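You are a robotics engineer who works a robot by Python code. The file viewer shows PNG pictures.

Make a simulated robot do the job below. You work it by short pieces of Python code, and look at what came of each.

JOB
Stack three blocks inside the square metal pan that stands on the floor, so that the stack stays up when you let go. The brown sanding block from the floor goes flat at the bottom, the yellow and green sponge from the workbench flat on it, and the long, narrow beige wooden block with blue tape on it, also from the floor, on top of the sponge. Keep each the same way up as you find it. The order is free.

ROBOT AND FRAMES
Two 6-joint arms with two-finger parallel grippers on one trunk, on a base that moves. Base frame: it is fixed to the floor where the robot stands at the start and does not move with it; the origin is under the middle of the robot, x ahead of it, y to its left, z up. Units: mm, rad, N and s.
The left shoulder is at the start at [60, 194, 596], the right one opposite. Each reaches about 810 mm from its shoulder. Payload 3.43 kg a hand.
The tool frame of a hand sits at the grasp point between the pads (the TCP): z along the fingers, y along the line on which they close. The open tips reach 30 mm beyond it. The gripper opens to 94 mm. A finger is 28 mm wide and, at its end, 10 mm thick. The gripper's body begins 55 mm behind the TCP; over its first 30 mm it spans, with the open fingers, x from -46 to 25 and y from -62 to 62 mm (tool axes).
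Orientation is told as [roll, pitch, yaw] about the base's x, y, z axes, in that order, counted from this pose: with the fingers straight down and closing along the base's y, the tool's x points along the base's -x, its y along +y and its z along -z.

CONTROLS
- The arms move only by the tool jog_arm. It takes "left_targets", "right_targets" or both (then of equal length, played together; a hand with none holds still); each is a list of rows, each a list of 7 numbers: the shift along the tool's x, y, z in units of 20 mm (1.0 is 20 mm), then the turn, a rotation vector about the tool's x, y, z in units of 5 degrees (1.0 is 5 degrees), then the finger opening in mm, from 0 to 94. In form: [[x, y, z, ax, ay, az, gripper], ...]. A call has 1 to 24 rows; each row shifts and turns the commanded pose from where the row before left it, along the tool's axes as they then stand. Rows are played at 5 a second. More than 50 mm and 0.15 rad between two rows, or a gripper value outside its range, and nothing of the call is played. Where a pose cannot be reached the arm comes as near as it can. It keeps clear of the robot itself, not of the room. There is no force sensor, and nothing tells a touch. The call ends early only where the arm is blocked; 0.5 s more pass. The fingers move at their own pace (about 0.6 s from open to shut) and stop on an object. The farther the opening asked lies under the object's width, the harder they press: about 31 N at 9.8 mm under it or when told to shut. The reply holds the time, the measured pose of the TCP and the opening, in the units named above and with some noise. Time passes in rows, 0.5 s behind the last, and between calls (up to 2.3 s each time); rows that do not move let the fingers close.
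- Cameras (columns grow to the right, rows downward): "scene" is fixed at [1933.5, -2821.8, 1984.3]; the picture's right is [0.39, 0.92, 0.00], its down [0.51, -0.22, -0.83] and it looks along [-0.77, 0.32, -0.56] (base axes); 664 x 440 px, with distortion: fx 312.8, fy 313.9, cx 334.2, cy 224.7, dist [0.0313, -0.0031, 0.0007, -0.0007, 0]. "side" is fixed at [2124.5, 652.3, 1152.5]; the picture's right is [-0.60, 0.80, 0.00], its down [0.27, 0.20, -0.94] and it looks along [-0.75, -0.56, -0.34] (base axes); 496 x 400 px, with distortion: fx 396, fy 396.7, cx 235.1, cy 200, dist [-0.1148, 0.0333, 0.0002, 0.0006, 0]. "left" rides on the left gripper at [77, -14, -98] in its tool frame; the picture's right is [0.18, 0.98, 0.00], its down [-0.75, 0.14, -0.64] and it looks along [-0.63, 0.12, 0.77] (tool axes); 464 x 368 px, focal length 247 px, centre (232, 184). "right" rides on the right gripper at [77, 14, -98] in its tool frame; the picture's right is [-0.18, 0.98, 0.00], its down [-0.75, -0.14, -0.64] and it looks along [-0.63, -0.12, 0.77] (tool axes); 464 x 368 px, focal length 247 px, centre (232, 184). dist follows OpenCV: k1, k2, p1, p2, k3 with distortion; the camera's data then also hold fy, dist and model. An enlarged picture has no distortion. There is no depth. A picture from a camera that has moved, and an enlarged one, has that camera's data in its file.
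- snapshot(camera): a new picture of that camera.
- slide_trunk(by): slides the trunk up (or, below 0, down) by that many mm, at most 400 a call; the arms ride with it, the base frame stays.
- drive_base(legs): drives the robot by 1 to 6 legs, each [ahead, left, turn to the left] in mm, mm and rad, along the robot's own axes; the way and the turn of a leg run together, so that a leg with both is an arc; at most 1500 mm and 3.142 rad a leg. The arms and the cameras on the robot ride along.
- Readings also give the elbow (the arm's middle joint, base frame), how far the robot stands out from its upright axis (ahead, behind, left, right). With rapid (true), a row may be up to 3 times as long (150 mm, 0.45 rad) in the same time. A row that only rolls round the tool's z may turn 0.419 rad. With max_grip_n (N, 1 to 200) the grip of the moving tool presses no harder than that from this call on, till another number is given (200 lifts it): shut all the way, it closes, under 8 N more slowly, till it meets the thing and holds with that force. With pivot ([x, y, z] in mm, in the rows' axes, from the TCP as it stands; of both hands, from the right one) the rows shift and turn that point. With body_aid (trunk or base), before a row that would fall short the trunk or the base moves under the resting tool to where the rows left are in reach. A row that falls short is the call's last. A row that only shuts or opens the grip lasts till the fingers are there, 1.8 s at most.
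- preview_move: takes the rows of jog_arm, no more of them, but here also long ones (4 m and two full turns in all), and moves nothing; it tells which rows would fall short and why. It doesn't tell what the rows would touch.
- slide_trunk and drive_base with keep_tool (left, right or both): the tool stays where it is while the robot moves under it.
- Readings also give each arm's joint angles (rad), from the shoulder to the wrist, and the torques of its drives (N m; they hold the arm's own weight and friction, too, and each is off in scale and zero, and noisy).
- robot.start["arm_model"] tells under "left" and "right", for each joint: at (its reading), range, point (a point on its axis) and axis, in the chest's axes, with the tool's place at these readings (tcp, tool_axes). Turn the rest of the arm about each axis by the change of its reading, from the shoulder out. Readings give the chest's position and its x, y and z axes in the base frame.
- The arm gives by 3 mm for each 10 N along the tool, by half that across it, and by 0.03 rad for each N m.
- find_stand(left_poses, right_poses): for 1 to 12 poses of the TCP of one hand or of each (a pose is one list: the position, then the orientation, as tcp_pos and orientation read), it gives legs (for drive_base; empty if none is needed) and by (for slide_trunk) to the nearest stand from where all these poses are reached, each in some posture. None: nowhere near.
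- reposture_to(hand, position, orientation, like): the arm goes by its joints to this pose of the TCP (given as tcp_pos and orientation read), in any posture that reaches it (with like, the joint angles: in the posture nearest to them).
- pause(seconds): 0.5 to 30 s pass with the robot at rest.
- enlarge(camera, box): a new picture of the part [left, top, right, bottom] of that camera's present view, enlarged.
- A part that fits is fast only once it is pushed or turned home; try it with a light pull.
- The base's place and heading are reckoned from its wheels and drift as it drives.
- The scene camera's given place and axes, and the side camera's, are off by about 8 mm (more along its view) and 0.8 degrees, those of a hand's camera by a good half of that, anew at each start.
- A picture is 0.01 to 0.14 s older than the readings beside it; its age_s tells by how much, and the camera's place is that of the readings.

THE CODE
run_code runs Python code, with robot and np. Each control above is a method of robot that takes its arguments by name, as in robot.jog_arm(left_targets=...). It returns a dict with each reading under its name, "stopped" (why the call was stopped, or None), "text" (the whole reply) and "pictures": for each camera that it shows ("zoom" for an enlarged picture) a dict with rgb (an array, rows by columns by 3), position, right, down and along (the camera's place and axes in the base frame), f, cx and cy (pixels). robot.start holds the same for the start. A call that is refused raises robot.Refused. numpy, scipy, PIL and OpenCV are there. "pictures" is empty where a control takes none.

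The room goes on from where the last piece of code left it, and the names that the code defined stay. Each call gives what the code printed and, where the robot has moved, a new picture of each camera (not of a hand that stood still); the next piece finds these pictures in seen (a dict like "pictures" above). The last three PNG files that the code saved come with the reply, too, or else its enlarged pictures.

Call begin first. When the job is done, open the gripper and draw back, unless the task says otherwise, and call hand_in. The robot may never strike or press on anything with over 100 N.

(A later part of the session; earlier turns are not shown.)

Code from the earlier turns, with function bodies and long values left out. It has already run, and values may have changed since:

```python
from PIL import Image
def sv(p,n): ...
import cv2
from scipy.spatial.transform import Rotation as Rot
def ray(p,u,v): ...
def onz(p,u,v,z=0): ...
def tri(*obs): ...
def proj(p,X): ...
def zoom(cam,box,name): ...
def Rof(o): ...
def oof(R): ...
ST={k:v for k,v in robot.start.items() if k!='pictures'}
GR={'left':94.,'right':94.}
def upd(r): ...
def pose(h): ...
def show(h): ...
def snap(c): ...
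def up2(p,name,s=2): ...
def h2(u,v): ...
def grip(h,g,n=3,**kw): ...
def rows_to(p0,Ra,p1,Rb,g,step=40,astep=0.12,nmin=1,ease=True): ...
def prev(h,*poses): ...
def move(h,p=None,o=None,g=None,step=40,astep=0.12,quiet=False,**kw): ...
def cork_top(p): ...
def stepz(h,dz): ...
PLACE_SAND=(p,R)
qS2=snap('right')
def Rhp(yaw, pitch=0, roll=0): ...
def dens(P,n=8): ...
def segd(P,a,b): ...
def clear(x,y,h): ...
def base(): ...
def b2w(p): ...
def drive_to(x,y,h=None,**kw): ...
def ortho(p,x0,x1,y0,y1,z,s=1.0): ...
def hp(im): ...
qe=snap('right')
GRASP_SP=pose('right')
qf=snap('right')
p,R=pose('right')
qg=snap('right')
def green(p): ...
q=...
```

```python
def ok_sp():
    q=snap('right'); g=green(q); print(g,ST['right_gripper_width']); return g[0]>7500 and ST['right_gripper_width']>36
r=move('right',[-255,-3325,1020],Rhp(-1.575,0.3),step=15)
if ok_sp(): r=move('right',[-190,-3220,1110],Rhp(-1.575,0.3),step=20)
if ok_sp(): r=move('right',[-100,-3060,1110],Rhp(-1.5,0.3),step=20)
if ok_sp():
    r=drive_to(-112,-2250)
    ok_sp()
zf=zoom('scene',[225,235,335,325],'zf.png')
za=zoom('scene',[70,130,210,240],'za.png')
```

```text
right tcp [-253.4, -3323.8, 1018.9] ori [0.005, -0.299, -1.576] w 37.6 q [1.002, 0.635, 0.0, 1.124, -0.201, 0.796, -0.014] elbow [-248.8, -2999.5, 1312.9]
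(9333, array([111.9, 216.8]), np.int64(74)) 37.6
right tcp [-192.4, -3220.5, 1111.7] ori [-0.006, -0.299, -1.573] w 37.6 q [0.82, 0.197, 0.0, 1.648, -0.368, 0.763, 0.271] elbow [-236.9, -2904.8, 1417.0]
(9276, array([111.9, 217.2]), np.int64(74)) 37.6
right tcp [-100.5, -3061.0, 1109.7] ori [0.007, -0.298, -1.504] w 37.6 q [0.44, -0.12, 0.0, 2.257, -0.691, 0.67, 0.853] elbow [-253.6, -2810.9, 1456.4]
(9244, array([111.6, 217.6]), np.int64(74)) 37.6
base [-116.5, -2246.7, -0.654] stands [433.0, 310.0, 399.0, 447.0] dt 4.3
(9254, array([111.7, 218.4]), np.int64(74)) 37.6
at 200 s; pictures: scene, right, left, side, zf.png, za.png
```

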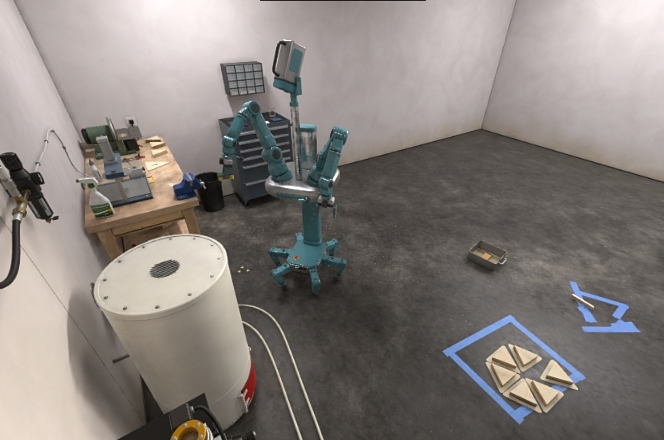

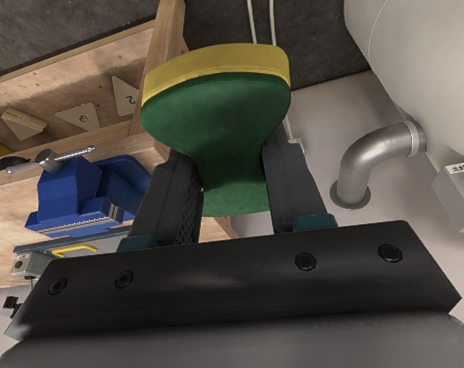

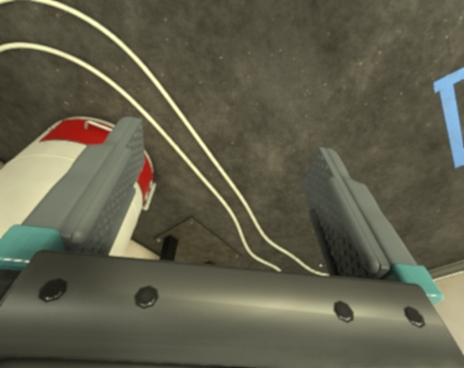

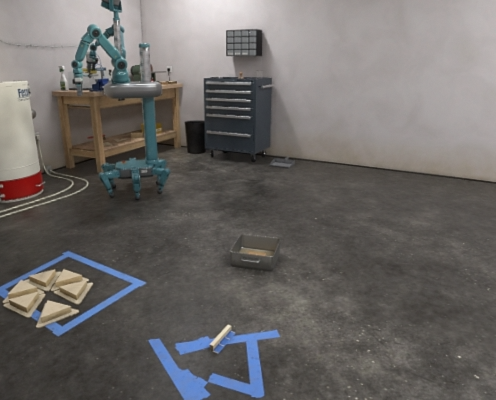

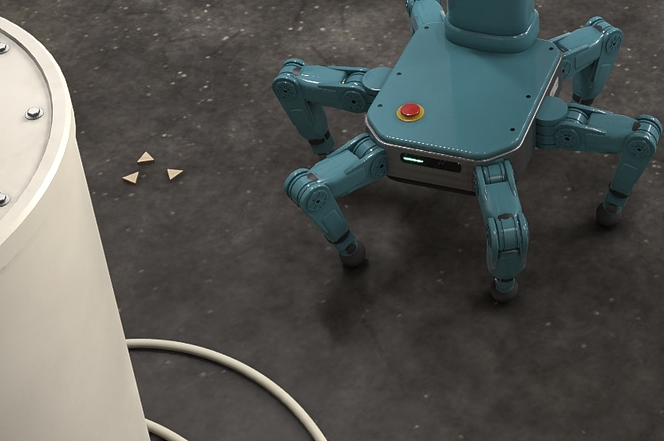

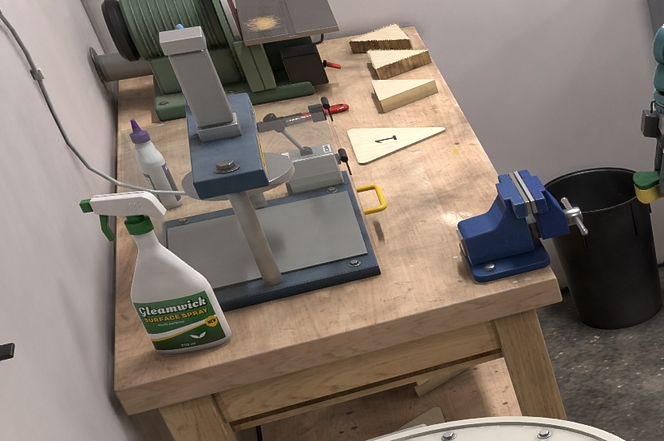

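```python
AM=robot.start['arm_model']
def fk(h,q):
    m=AM[h]; R=np.eye(3); t=np.zeros(3)
    for i in range(7):
        a=np.array(m['axis'][i]); 
        if np.linalg.norm(a)<0.5: continue
        Ri=Rot.from_rotvec(a/np.linalg.norm(a)*(q[i]-m['at'][i])).as_matrix(); p=np.array(m['point'][i])
        t=t+R@(p-Ri@p); R=R@Ri
    return R@np.array(m['tcp'])+t, R@np.array(m['tool_axes']).T
from scipy.optimize import least_squares
def ik(h,p,R,q0,b,zc=596):
    Rb=Rot.from_euler('z',b[2]).as_matrix(); pl=Rb.T@(np.array(p)-[b[0],b[1],zc]); Rl=Rb.T@R
    def f(x):
        q=np.insert(x,2,0); a,B=fk(h,q); return np.r_[(a-pl)/200,Rot.from_matrix(B.T@Rl).as_rotvec()]
    s=least_squares(f,np.delete(np.array(q0,float),2)); return np.insert(s.x,2,0),round(float(np.linalg.norm(s.fun)),3)
print(ik('right',*pose('right'),ST['right_joint angles'],base(),ST['chest position'][2]),ST['right_joint angles'])
for b,yaw in [((0,0,0),-1.2),((-60,80,-0.3),-1.2),((-250,-600,0.37),-1.2),((-250,-600,0.37),1.94),((-200,-350,0.0),-1.2),((-200,-350,-0.3),-1.2),((-200,-500,0.2),-1.2)]:
    print(b,yaw)
    q=[0.5,0.5,0,2,-0.7,0.6,0.8]
    for z in (330,200,130,62):
        q,e=ik('right',[323,-559,z],Rhp(yaw,0.3),q,b); print('   ',z,q.round(2),e)
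```

```text
(array([ 0.428, -0.125,  0.   ,  2.264, -0.703,  0.67 ,  0.868]), 0.0) [0.436, -0.122, 0.0, 2.26, -0.703, 0.668, 0.866]
(0, 0, 0) -1.2
    330 [ 0.92  0.58  0.    1.94 -1.43  0.28  1.61] 0.0
    200 [ 0.98  0.95  0.    1.75 -2.13  0.29  2.28] 0.0
    130 [ 1.01  1.16  0.    1.57 -2.26  0.29  2.38] 0.0
    62 [ 1.03  1.38  0.    1.32 -2.23  0.27  2.33] 0.0
(-60, 80, -0.3) -1.2
    330 [ 0.52  0.95  0.    1.25 -0.75  0.59  0.9 ] 0.0
    200 [ 0.59  1.28  0.    1.   -0.83  0.49  0.94] 0.0
    130 [ 0.63  1.54  0.    0.68 -0.73  0.52  0.81] 0.0
    62 [ 0.67  1.85  0.    0.23 -0.59  0.57  0.61] 0.08
(-250, -600, 0.37) -1.2
    330 [-0.12  1.1   0.    1.42 -0.86  0.92  2.33] 0.0
    200 [-0.02  1.43  0.    1.2  -0.98  0.82  2.4 ] 0.0
    130 [ 0.02  1.65  0.    0.95 -0.99  0.81  2.35] 0.0
    62 [ 0.07  1.98  0.    0.44 -0.89  0.89  2.13] 0.0
(-250, -600, 0.37) 1.94
    330 [ 0.12  1.    0.    1.45 -0.08  0.68 -1.63] 0.0
    200 [ 0.21  1.33  0.    1.24 -0.09  0.56 -1.7 ] 0.0
    130 [ 0.25  1.55  0.    1.   -0.09  0.58 -1.75] 0.0
    62 [ 0.3   1.84  0.    0.57 -0.07  0.72 -1.81] 0.0
(-200, -350, 0.0) -1.2
    330 [-0.03  0.96  0.    1.7  -1.11  0.72  2.17] 0.0
    200 [ 0.07  1.3   0.    1.51 -1.35  0.63  2.36] 0.0
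    130 [ 0.12  1.5   0.    1.31 -1.41  0.61  2.37] 0.0
    62 [ 0.17  1.73  0.    1.03 -1.37  0.61  2.26] 0.0
(-200, -350, -0.3) -1.2
    330 [-0.33  1.2   0.    1.38 -0.91  0.82  1.92] 0.0
    200 [-0.25  1.52  0.    1.15 -1.05  0.72  2.01] 0.0
    130 [-0.2   1.75  0.    0.89 -1.05  0.72  1.95] 0.0
    62 [-0.15  2.15  0.    0.23 -0.86  0.84  1.63] 0.011
(-200, -500, 0.2) -1.2
    330 [-0.14  1.    0.    1.72 -1.03  0.78  2.42] 0.0
    200 [-0.04  1.34  0.    1.52 -1.25  0.69  2.58] 0.0
    130 [ 0.01  1.54  0.    1.32 -1.3   0.67  2.59] 0.0
    62 [ 0.07  1.76  0.    1.04 -1.28  0.67  2.49] 0.0
at 200 s; pictures: none, as the robot has not moved
```

```python
r=drive_to(-300,-1950,0.0)
if ok_sp():
    r=move('right',b2w([400,-300,960]),Rhp(base()[2]-0.6,0.3),step=20)
if ok_sp():
    r=upd(robot.slide_trunk(by=-280)); r=upd(robot.slide_trunk(by=-280)); show('right'); print(ST['trunk travel left (down, up)'])
if ok_sp():
    r=drive_to(-400,-1150)
if ok_sp():
    r=drive_to(-400,-340,0.0)
ok_sp(); show('right'); show('left')
```

```text
base [-308.3, -1937.7, 0.003] stands [432.0, 312.0, 401.0, 445.0] dt 10.3
(9355, array([112. , 217.6]), np.int64(74)) 37.6
right tcp [93.7, -2237.0, 959.4] ori [0.001, -0.297, -0.598] w 37.6 q [0.209, 0.435, 0.0, 2.351, -1.63, 0.435, 1.89] elbow [-84.9, -2261.3, 1400.0]
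(9317, array([112. , 217.9]), np.int64(74)) 37.6
right tcp [92.5, -2237.2, 399.7] ori [0.001, -0.299, -0.598] w 37.6 q [0.213, 0.438, 0.0, 2.351, -1.639, 0.435, 1.899] elbow [-83.5, -2261.4, 843.4]
[-24.0, 566.0]
(9235, array([112.2, 217.7]), np.int64(74)) 37.6
base [-394.3, -1130.7, -0.001] stands [434.0, 324.0, 401.0, 387.0] dt 10.4
(9229, array([112.2, 217.7]), np.int64(74)) 37.6
base [-388.0, -336.4, -0.018] stands [434.0, 308.0, 401.0, 388.0] dt 10.1
(9266, array([112.1, 217.8]), np.int64(74)) 37.6
right tcp [6.4, -639.5, 399.7] ori [0.0, -0.298, -0.614] w 37.6 q [0.215, 0.436, 0.0, 2.351, -1.641, 0.435, 1.899] elbow [-171.3, -663.4, 840.5]
left tcp [-3.8, -47.5, 389.7] ori [0.003, 0.001, -0.018] w 94.2 q [0.295, 0.471, 0.0, 2.201, -0.775, 0.49, 0.4] elbow [-153.3, -6.9, 831.8]
at 241 s; pictures: scene, right, left, side
```

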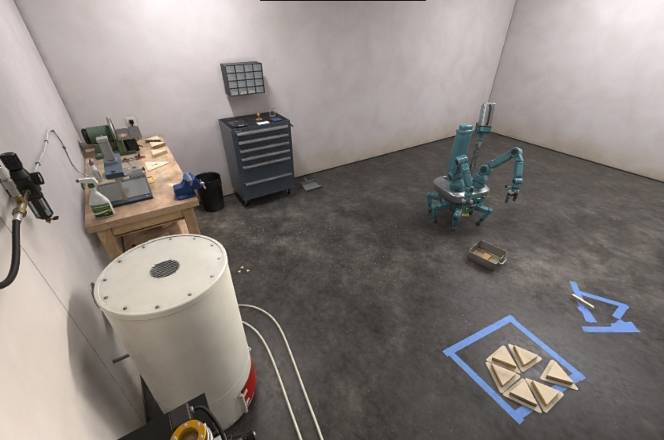

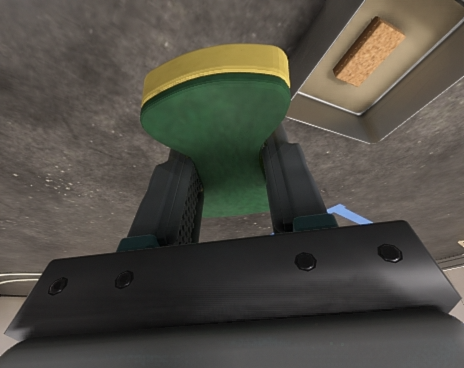

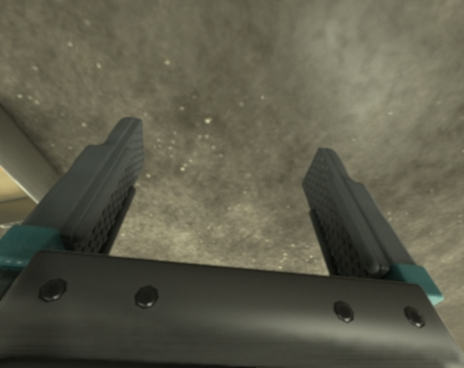

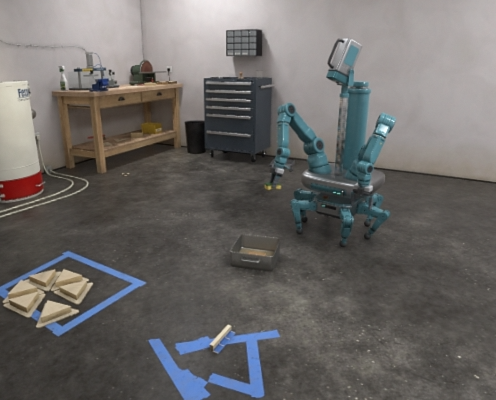

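```python
def cork(p,z=29.5,box=None):
    a=p['rgb'].astype(float); hsv=cv2.cvtColor(p['rgb'],cv2.COLOR_RGB2HSV)
    m=((hsv[...,0]>7)&(hsv[...,0]<18)&(hsv[...,1]>95)&(hsv[...,2]>120)).astype(np.uint8)
    m=cv2.morphologyEx(m,cv2.MORPH_CLOSE,np.ones((3,3)))
    n,l,st,_=cv2.connectedComponentsWithStats(m); k=1+np.argmax(st[1:,4])
    pts=np.array([onz(p,u,v,z)[:2] for v,u in np.argwhere(l==k)],np.float32)
    return cv2.minAreaRect(pts)
q=snap('right'); print(cork(q))
(cx_,cy_),_,_=cork(q); off=np.array([cx_-323,cy_+559]); print('offset',off)
r=drive_to(-200+off[0],-340+off[1])
r=move('right',[200+off[0],-560+off[1],300],Rhp(-1.2,0.3),step=20)
qa=snap('right'); up2(qa,'a.png'); print(cork(qa),green(qa))
```

```text
((314.16595458984375, -556.0972900390625), (66.21014404296875, 114.9530258178711), 23.844568252563477)
offset [-8.834  2.903]
base [-209.2, -339.4, -0.022] stands [434.0, 305.0, 401.0, 388.0] dt 3.5
right tcp [190.4, -557.2, 300.2] ori [0.003, -0.304, -1.199] w 37.6 q [-0.012, 0.899, 0.0, 2.194, -1.693, 0.632, 2.847] elbow [116.1, -597.7, 759.2]
((327.02935791015625, -581.7310180664062), (63.05554962158203, 60.68387985229492), 20.533206939697266) (9260, array([112.1, 217.8]), np.int64(74))
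at 247 s; pictures: scene, right, left, side, a.png
```

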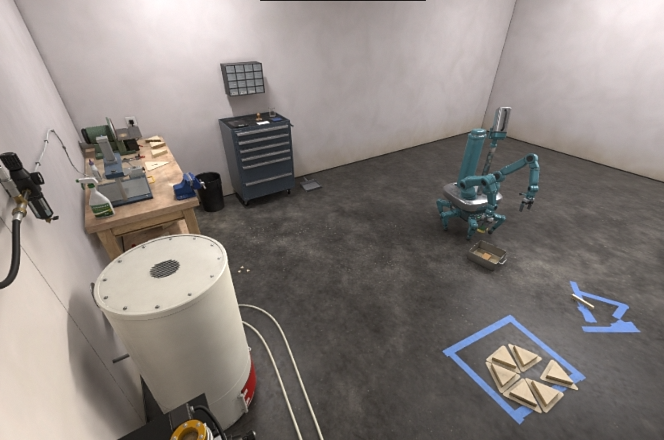

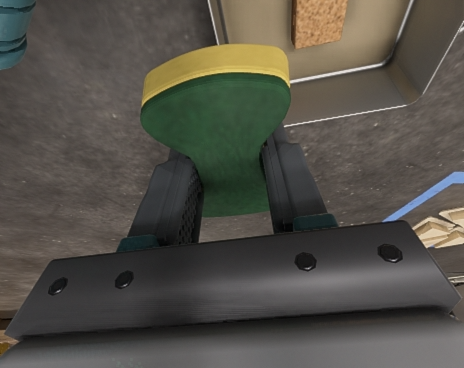

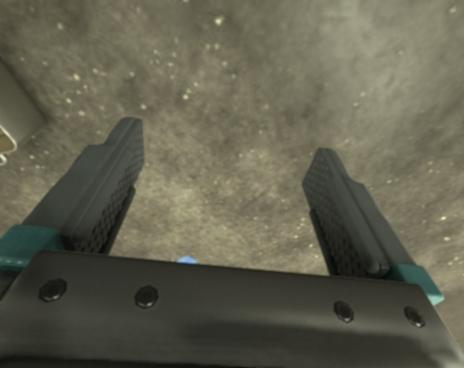

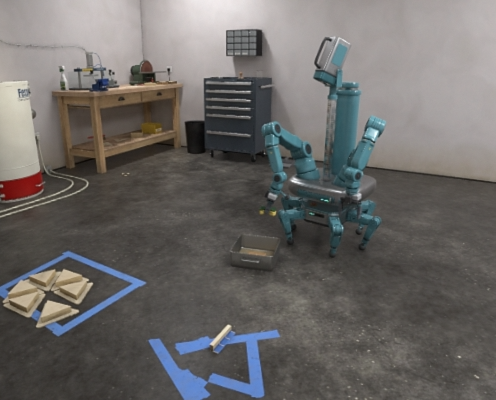

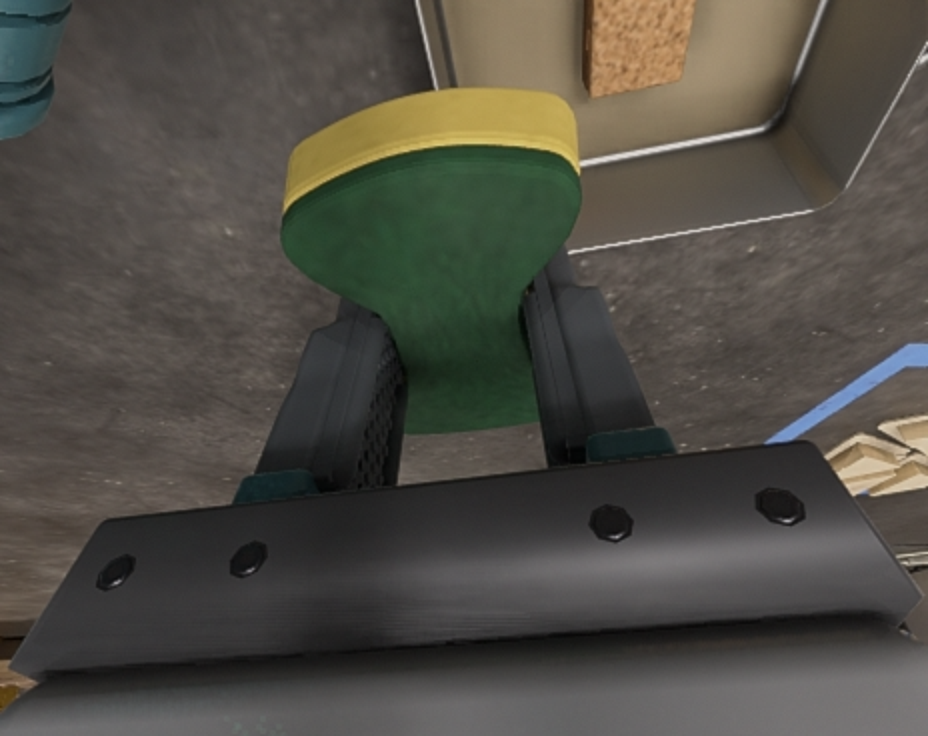

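```python
r=move('right',[330,-480,260],Rhp(-1.1,0.3),step=20)
qb=snap('right'); up2(qb,'b.png')
r=move('right',[405,-430,200],Rhp(-1.2,0.3),step=20)
qa=snap('right'); up2(qa,'a.png'); print(cork(qa),green(qa))
Image.fromarray(ortho(qa,200,440,-680,-440,29.5,3)).save('o.png')
```

```text
right tcp [331.6, -479.0, 260.6] ori [0.007, -0.295, -1.102] w 37.6 q [-0.136, 1.236, 0.0, 1.494, -1.143, 0.695, 2.204] elbow [159.7, -524.4, 678.6]
right tcp [404.7, -432.2, 198.0] ori [-0.009, -0.304, -1.193] w 37.6 q [-0.171, 1.728, 0.0, 0.585, -0.796, 0.995, 1.834] elbow [151.8, -464.3, 536.1]
((315.8144226074219, -553.98046875), (69.52490997314453, 122.51268005371094), 21.119333267211914) (9210, array([112.1, 218.3]), np.int64(74))
at 252 s; pictures: scene, right, side, b.png, a.png, o.png
```

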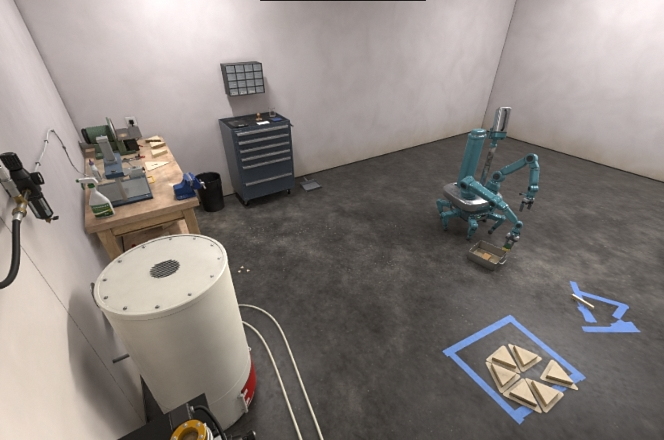

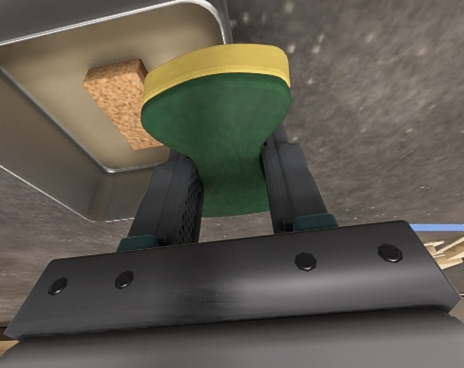

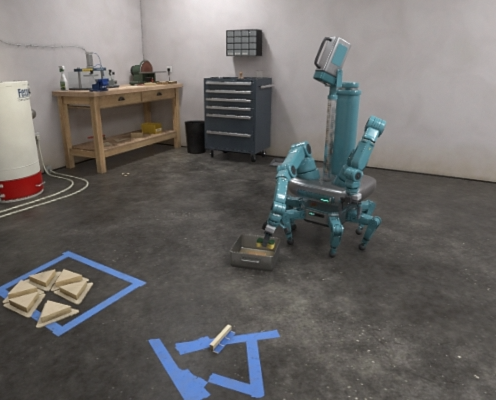

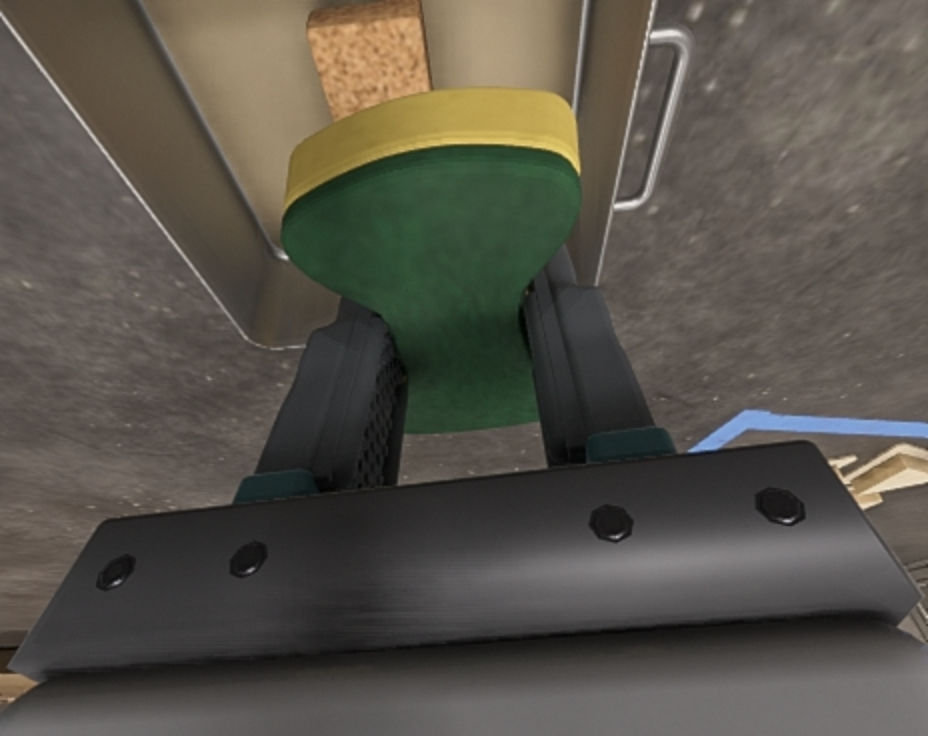

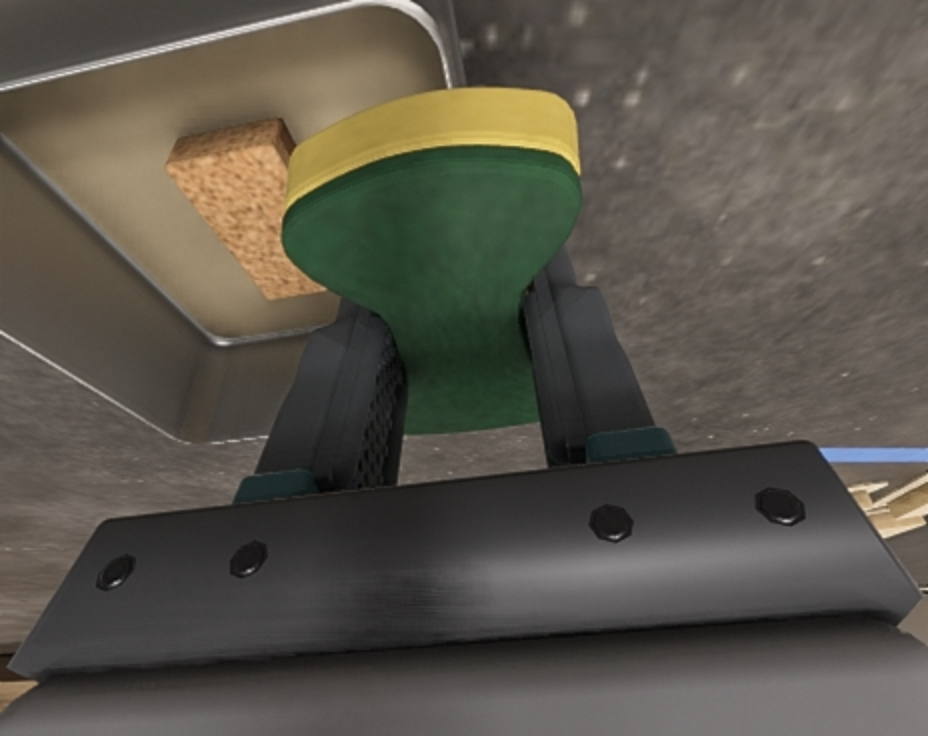

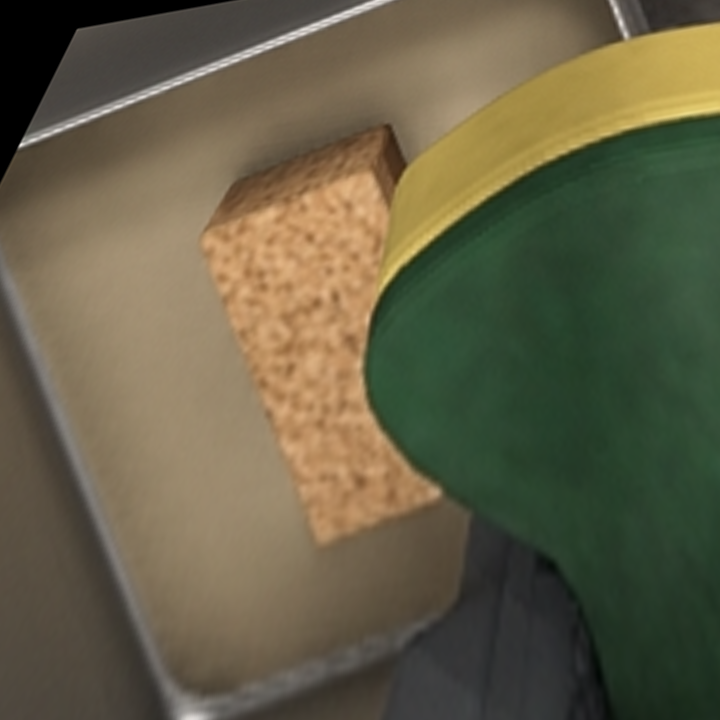

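```python
P=np.array([onz(qS2,*h2(*c),z=29.5) for c in [(345,199),(428,181),(454,305),(386,317)]]); print('first view',P.mean(0),'placed',PLACE_SAND[0])
print('qb near corners',onz(qb,*h2(307,31),29.5),onz(qb,*h2(421,15),29.5))
for zt in (908,910,912):
    n=onz(qe,*h2(432,203),zt); f_=onz(qe,*h2(490,434),zt); l_=onz(qe,*h2(330,355),zt); r_=onz(qe,*h2(592,330),zt)
    print(zt,n,f_,(n+f_)/2,l_[0],r_[0])
print('bottom near',onz(qe,*h2(420,117),880), GRASP_SP[0])
yw=-1.205; fv=np.array([np.cos(yw),np.sin(yw),0]); lv=np.array([-np.sin(yw),np.cos(yw),0])
BC=np.array([316.5,-559,0])
tgt=BC-5*fv
r=move('right',tgt+[0,0,190],Rhp(yw,0.3),step=20)
r=move('right',tgt+[0,0,105],Rhp(yw,0.3),step=12)
qc=snap('right'); up2(qc,'a.png'); print(green(qc),ST['right_joint torques'])
zc=zoom('side',[220,215,290,275],'zc.png')
zd=zoom('scene',[465,230,515,272],'zd.png')
```

```text
first view [ 321.653 -558.765   29.5  ] placed [ 322.9 -559.    34.3]
qb near corners [ 266.94  -519.358   29.5  ] [ 324.249 -495.771   29.5  ]
908 [ -263.028 -3318.455   908.   ] [ -265.927 -3418.597   908.   ] [ -264.477 -3368.526   908.   ] -300.2757651862303 -232.31747251862353
910 [ -262.688 -3316.917   910.   ] [ -265.51  -3414.406   910.   ] [ -264.099 -3365.661   910.   ] -298.9492548501712 -232.79118185587853
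912 [ -262.349 -3315.379   912.   ] [ -265.093 -3410.215   912.   ] [ -263.721 -3362.797   912.   ] -297.6227445141121 -233.26489119313354
bottom near [ -265.124 -3317.763   880.   ] [ -265.7 -3362.2   916.7]
right tcp [313.1, -554.1, 190.0] ori [0.0, -0.298, -1.212] w 37.6 q [0.066, 1.335, 0.0, 1.468, -1.351, 0.63, 2.353] elbow [166.1, -573.9, 626.7]
right tcp [314.1, -551.9, 103.8] ori [-0.001, -0.296, -1.204] w 37.6 q [0.129, 1.593, 0.0, 1.189, -1.375, 0.613, 2.304] elbow [163.3, -564.8, 543.8]
(9101, array([112.4, 217.9]), np.int64(74)) [-5.85, -14.28, -0.27, -2.82, -0.09, 0.44, -0.02]
at 257 s; pictures: scene, right, side, a.png, zc.png, zd.png
```

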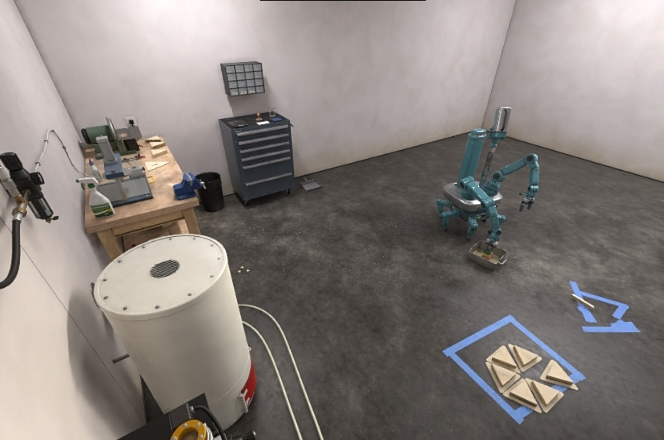

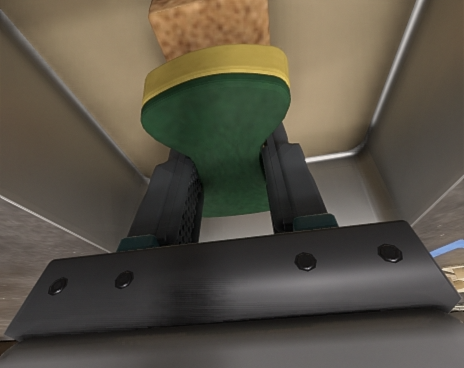

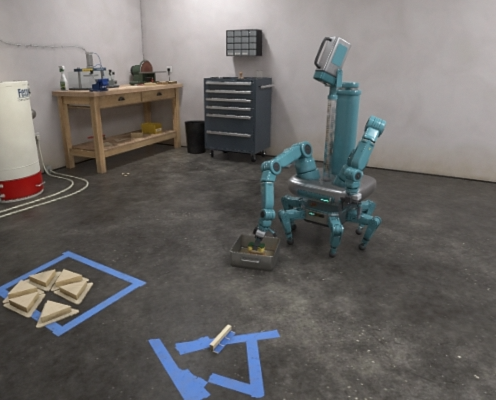

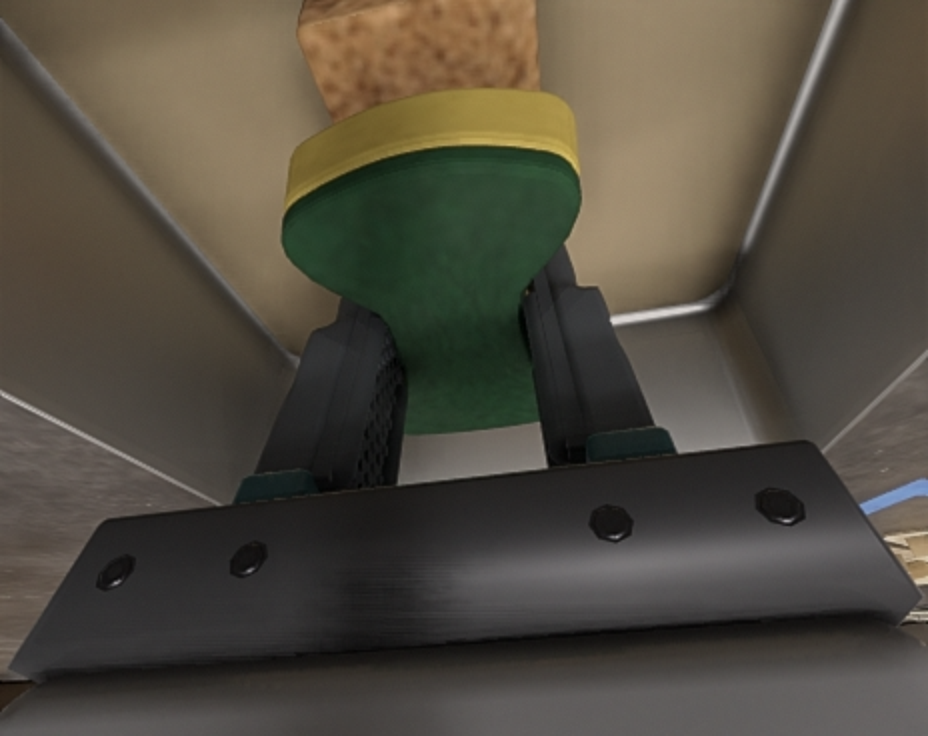

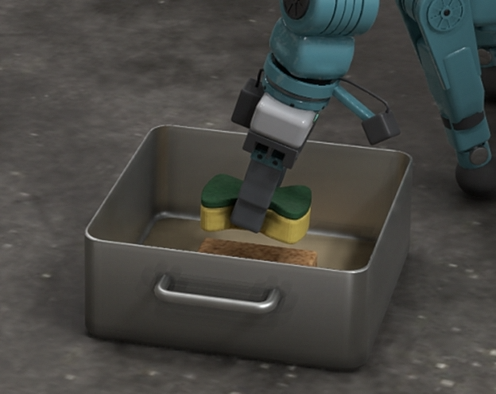

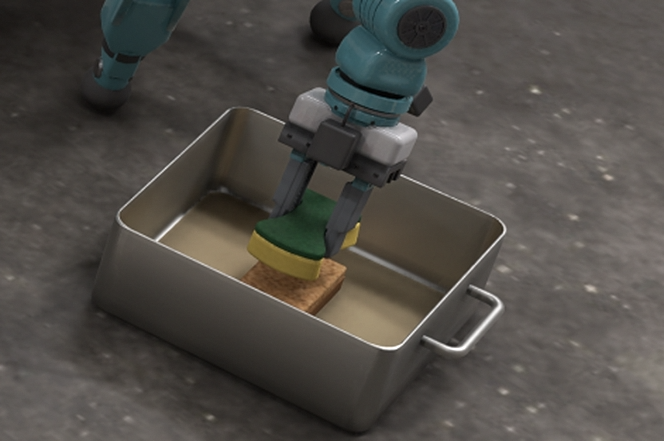

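```python
p,R=pose('right')
E=[onz(qc,*h2(*c),29.5) for c in [(299,35),(333,120),(536,5),(540,86)]]
print([((e-p)@fv).round(1) for e in E],[((e-p)@lv).round(1) for e in E])
lat=np.mean([(e-p)@lv for e in E])+2.0
near=(onz(qc,*h2(330,20),29.5)-p)@fv; print('lat',lat,'near edge',near,'centre',near+55.5)
t=p+lv*lat+fv*(near+55.5-4.5); t[2]=78; print(t)
r=move('right',t,Rhp(yw,0.297),step=8)
print(ST['right_joint torques'])
for dz in (-4,-3,-2,-2):
    stepz('right',dz); q=snap('right'); print(green(q))
up2(q,'a.png')
zc=zoom('side',[228,222,284,270],'zc.png')
zd=zoom('scene',[470,236,510,268],'zd.png')
```

```text
[np.float64(-48.8), np.float64(-25.4), np.float64(-43.3), np.float64(-22.7)] [np.float64(-32.1), np.float64(-32.5), np.float64(29.7), np.float64(29.7)]
lat 0.6831367127986203 near edge -50.455265039574535 centre 5.044734960425465
[ 314.933 -552.164   78.   ]
right tcp [317.1, -554.5, 79.1] ori [-0.001, -0.296, -1.204] w 37.6 q [0.15, 1.684, 0.0, 1.068, -1.353, 0.611, 2.25] elbow [156.3, -559.7, 511.1]
[-5.29, -14.26, -0.26, -2.59, -0.18, 0.31, 0.01]
-4 [317.1, -552.8, 75.6] [-0.001, -0.296, -1.204] 37.6 [-5.09, -14.83, -0.19, -2.46, -0.22, 0.27, 0.01]
(9109, array([112.3, 217.9]), np.int64(74))
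-3 [316.6, -553.6, 72.6] [-0.001, -0.296, -1.204] 37.6 [-5.51, -13.93, -0.37, -2.55, -0.11, 0.31, -0.02]
(8851, array([114.4, 218.2]), np.int64(78))
-2 [317.2, -551.8, 70.2] [-0.001, -0.296, -1.204] 37.7 [-5.07, -13.17, -0.26, -2.36, 0.02, 0.26, -0.02]
(8606, array([116.3, 218.5]), np.int64(82))
-2 [317.9, -551.4, 68.2] [0.002, -0.298, -1.203] 38.1 [-4.97, -12.34, -0.24, -1.71, 0.05, 0.1, -0.02]
(8456, array([117.5, 218.7]), np.int64(84))
at 261 s; pictures: scene, right, side, a.png, zc.png, zd.png
```

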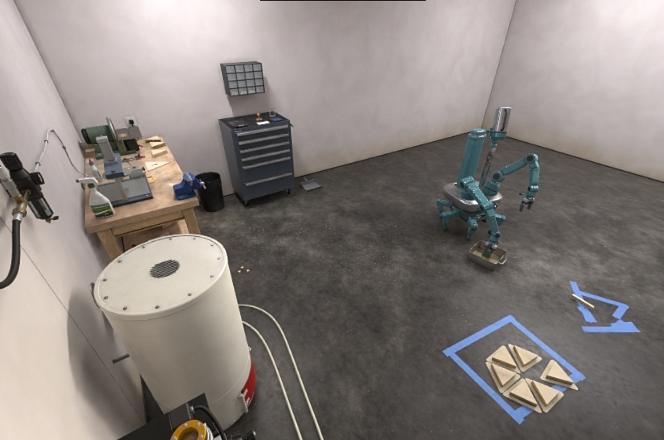

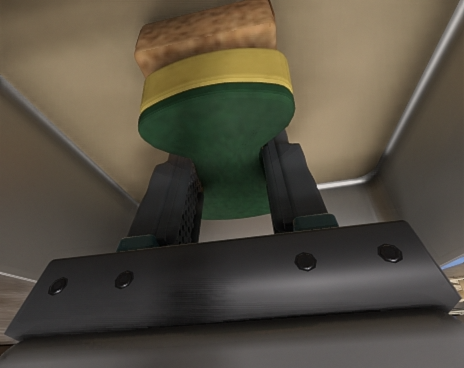

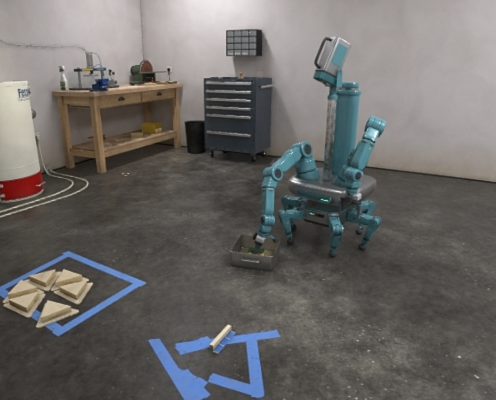

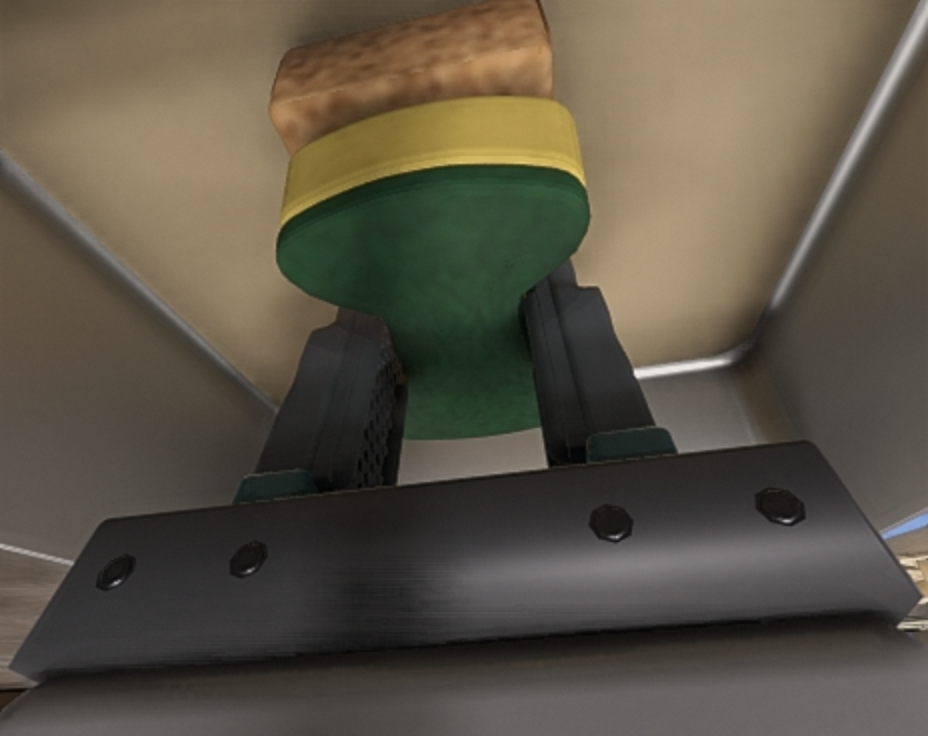

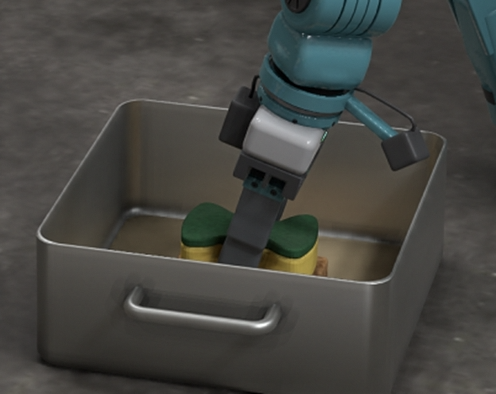

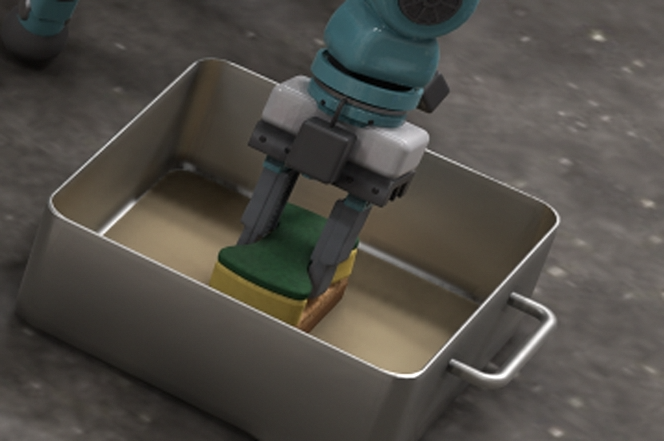

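```python
p,R=pose('right')
for nm,c in [('blockL',(268,103)),('blockR',(551,42)),('blocknear',(410,68)),('spnear',(430,104)),('spL',(291,158)),('spR',(572,112))]:
    e=onz(q,*h2(*c),31)-p; print(nm,round(e@fv,1),round(e@lv,1))
stepz('right',1)
rows=[[0,0,0,0,0,0,g] for g in (39,44,49,54,59,64,69,75,82,88,88)]
GR['right']=88; upd(robot.jog_arm(right_targets=rows)); show('right')
q1=snap('right'); up2(q1,'a.png')
p,R=pose('right')
r=move('right',p+[0,0,60],step=10)
r=move('right',p+[0,0,130]-20*fv,Rhp(yw,0.0),step=20)
q2=snap('right'); up2(q2,'b.png')
zd=zoom('scene',[470,236,510,268],'zd.png')
```

```text
blockL -50.6 -34.4
blockR -50.4 26.7
blocknear -51.3 -2.5
spnear -43.2 -0.2
spL -37.4 -35.7
spR -34.7 31.0
1 [317.7, -551.2, 68.6] [-0.001, -0.297, -1.205] 37.9 [-5.27, -13.52, -0.23, -2.48, 0.04, 0.24, -0.08]
right tcp [316.0, -552.3, 68.7] ori [-0.001, -0.297, -1.205] w 88.2 q [0.154, 1.721, 0.0, 1.019, -1.337, 0.613, 2.227] elbow [153.0, -558.2, 500.2]
right tcp [318.3, -550.4, 129.1] ori [-0.001, -0.297, -1.205] w 88.2 q [0.108, 1.522, 0.0, 1.271, -1.372, 0.616, 2.321] elbow [165.2, -566.3, 567.8]
right tcp [308.9, -534.6, 200.1] ori [0.005, -0.005, -1.204] w 88.2 q [0.124, 1.278, 0.0, 1.443, -0.791, 0.503, 1.777] elbow [159.7, -597.5, 639.6]
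at 268 s; pictures: scene, right, side, a.png, b.png, zd.png
```

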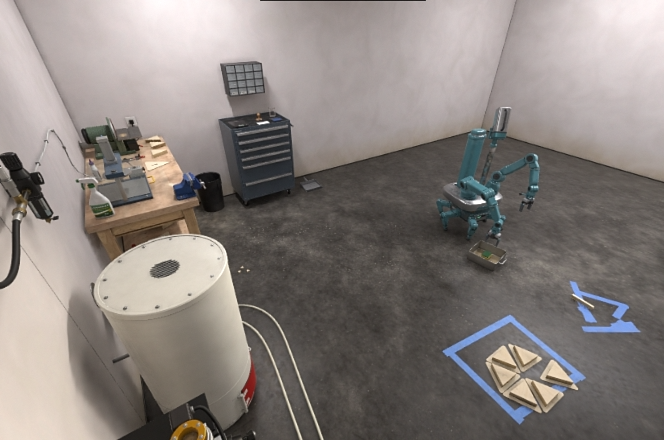

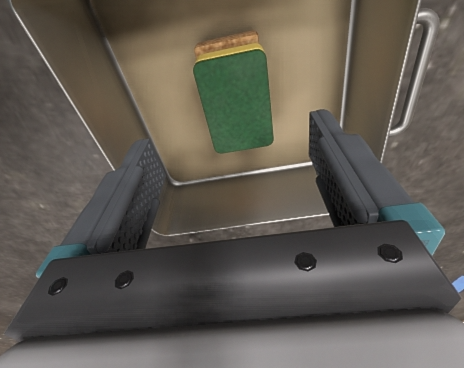

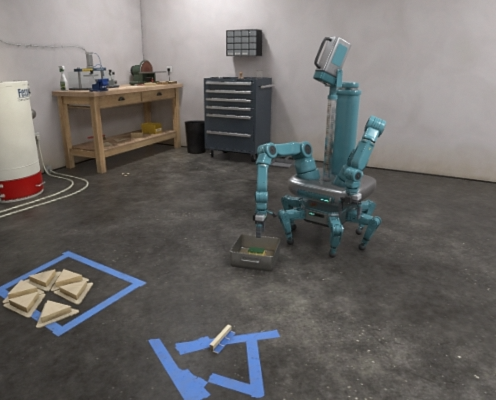

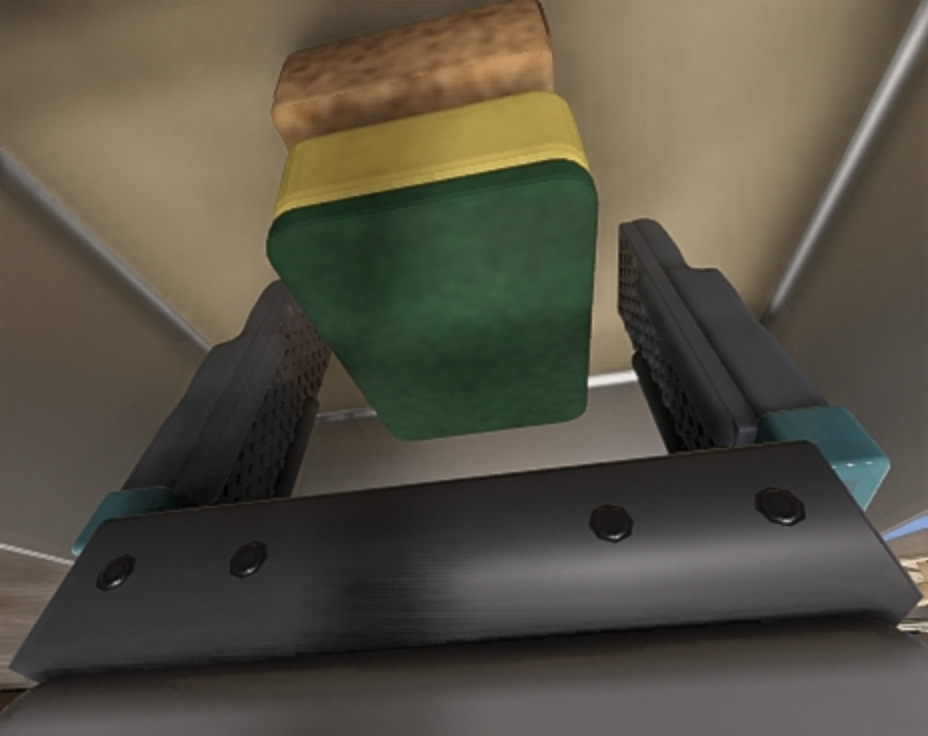

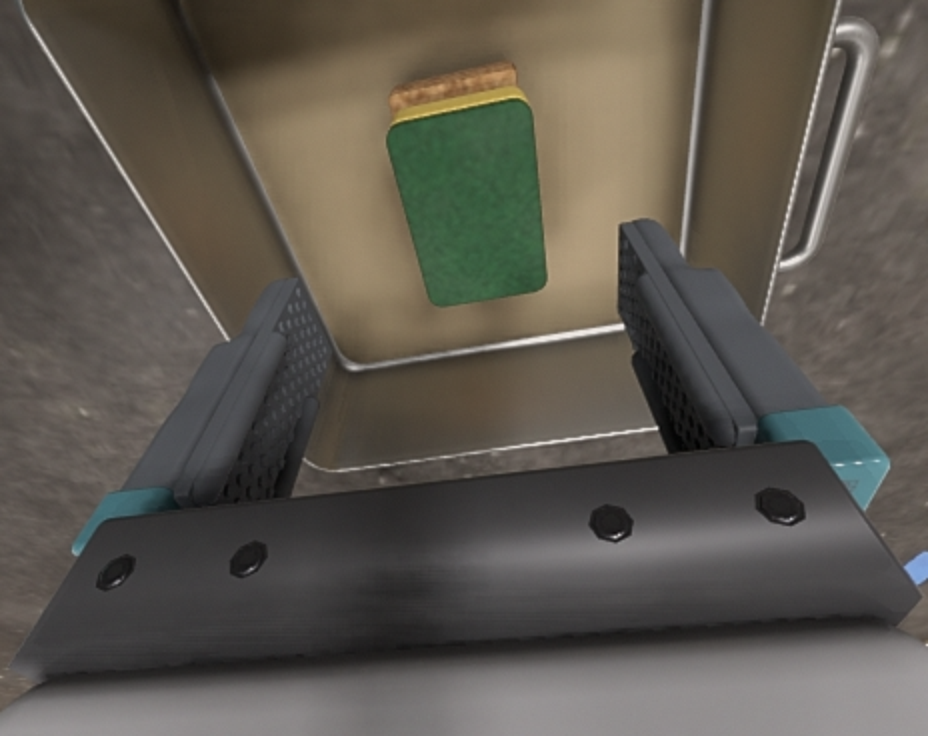

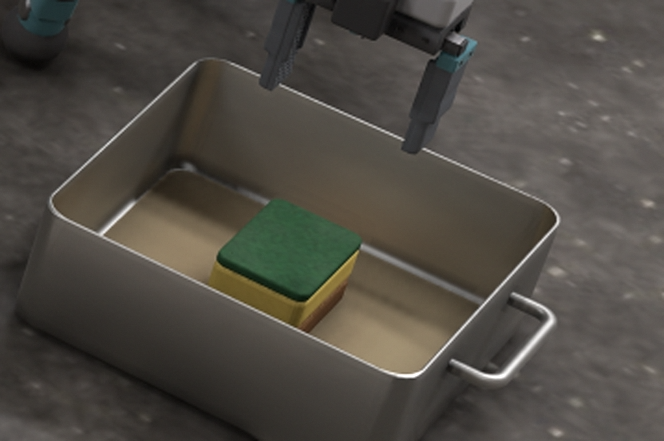

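```python
r=move('right',b2w([420,-220,330]),Rhp(-0.1,0),step=30)
r=drive_to(-209,100)
r=drive_to(620,70,0.0)
r=move('right',[990,-235,220],Rhp(0.12,0),step=30)
qa=snap('right'); up2(qa,'a.png')
zc=zoom('side',[195,300,275,365],'zc.png')
```

```text
right tcp [203.3, -569.1, 328.3] ori [0.0, -0.001, -0.098] w 88.2 q [0.133, 0.75, 0.0, 2.094, -0.972, 0.424, 0.867] elbow [89.0, -641.2, 783.1]
base [-214.2, 99.5, -0.012] stands [471.0, 310.0, 401.0, 360.0] dt 5.9
base [630.2, 74.4, -0.004] stands [471.0, 315.0, 401.0, 361.0] dt 11.4
right tcp [989.0, -235.9, 220.4] ori [-0.002, 0.002, 0.114] w 88.2 q [0.504, 0.958, 0.0, 2.093, -1.829, 0.319, 1.196] elbow [936.4, -302.1, 696.3]
at 291 s; pictures: scene, right, left, side, a.png, zc.png
```

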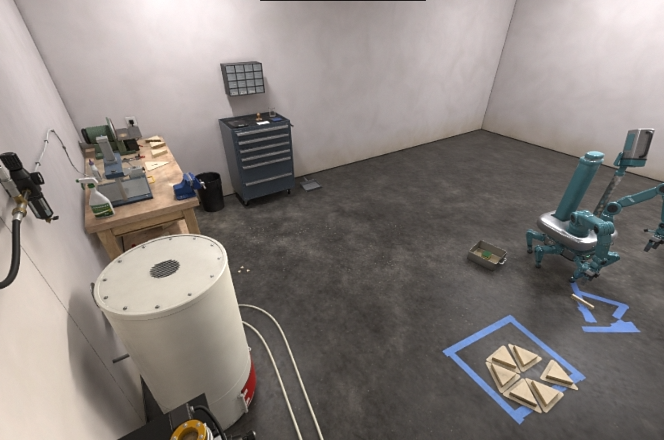

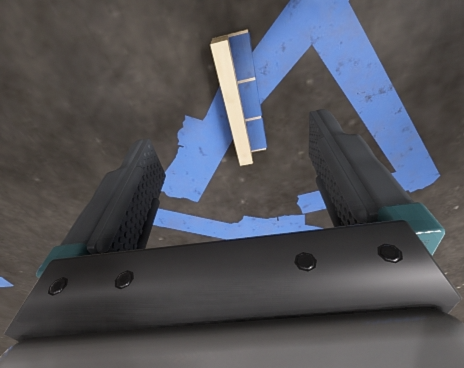

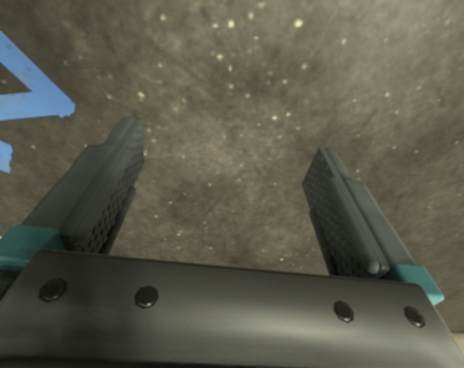

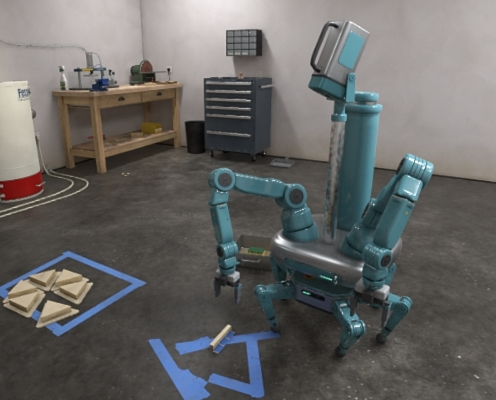

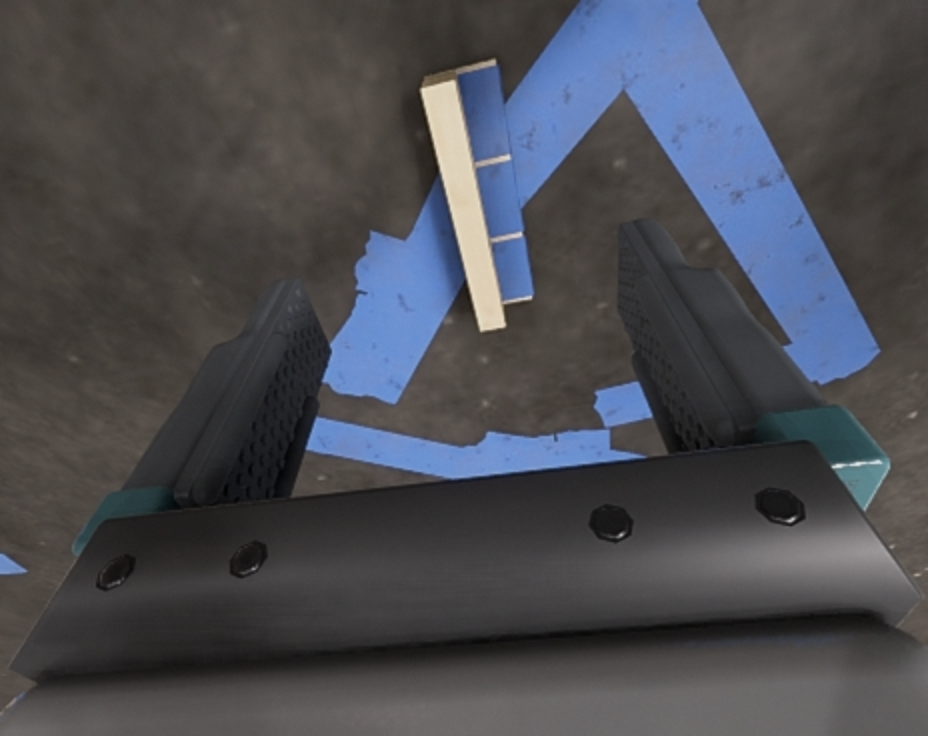

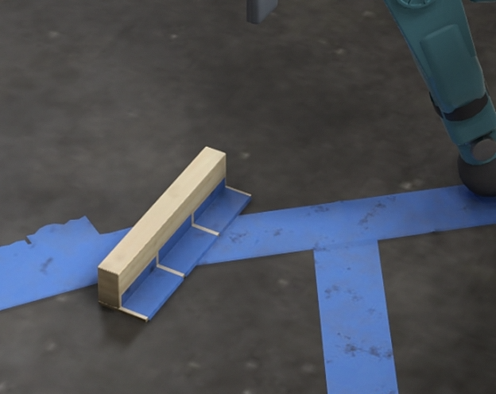

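```python
a=onz(zc,119,309); print([(h,proj(zc,a+[0,0,h]).round(1)) for h in (24,28,32)])
for zt in (24,30):
    P=np.array([onz(qa,*h2(*c),z=zt) for c in [(420,88),(455,80),(506,327),(480,332)]]); print(zt,P.round(1).tolist(),P.mean(0),np.linalg.norm(P-np.roll(P,1,0),axis=1))
d=(P[3]-P[0])+(P[2]-P[1]); yawW=np.arctan2(d[1],d[0]); print(yawW)
print('flange',onz(qa,*h2(496,59),2),onz(qa,*h2(533,299),2))
cW=P.mean(0); fw=np.array([np.cos(yawW),np.sin(yawW),0]); lw=np.array([-np.sin(yawW),np.cos(yawW),0])
t=cW-40*fw+35*lw; t[2]=100
r=move('right',t,Rhp(yawW,0.0),step=20)
qb=snap('right'); up2(qb,'b.png')
zb=zoom('right',[110,0,290,150],'zb.png')
```

```text
[(24, array([118.3, 281.6])), (28, array([118.2, 277. ])), (32, array([118.1, 272.4]))]
24 [[961.9, -257.0, 24.0], [959.6, -238.3, 24.0], [1118.1, -214.7, 24.0], [1121.2, -233.7, 24.0]] [1040.177 -235.909   24.   ] [160.974  18.781 160.275  19.241]
30 [[960.9, -256.4, 30.0], [958.5, -238.2, 30.0], [1113.8, -215.0, 30.0], [1116.9, -233.6, 30.0]] [1037.52  -235.773   30.   ] [157.679  18.397 156.994  18.847]
0.14677469949356153
flange [ 954.832 -215.846    2.   ] [1109.646 -193.072    2.   ]
right tcp [992.1, -206.0, 99.6] ori [0.002, -0.008, 0.149] w 88.2 q [0.539, 1.347, 0.0, 1.803, -2.147, 0.353, 1.457] elbow [963.0, -288.1, 576.6]
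at 293 s; pictures: scene, right, side, b.png, zb.png
```

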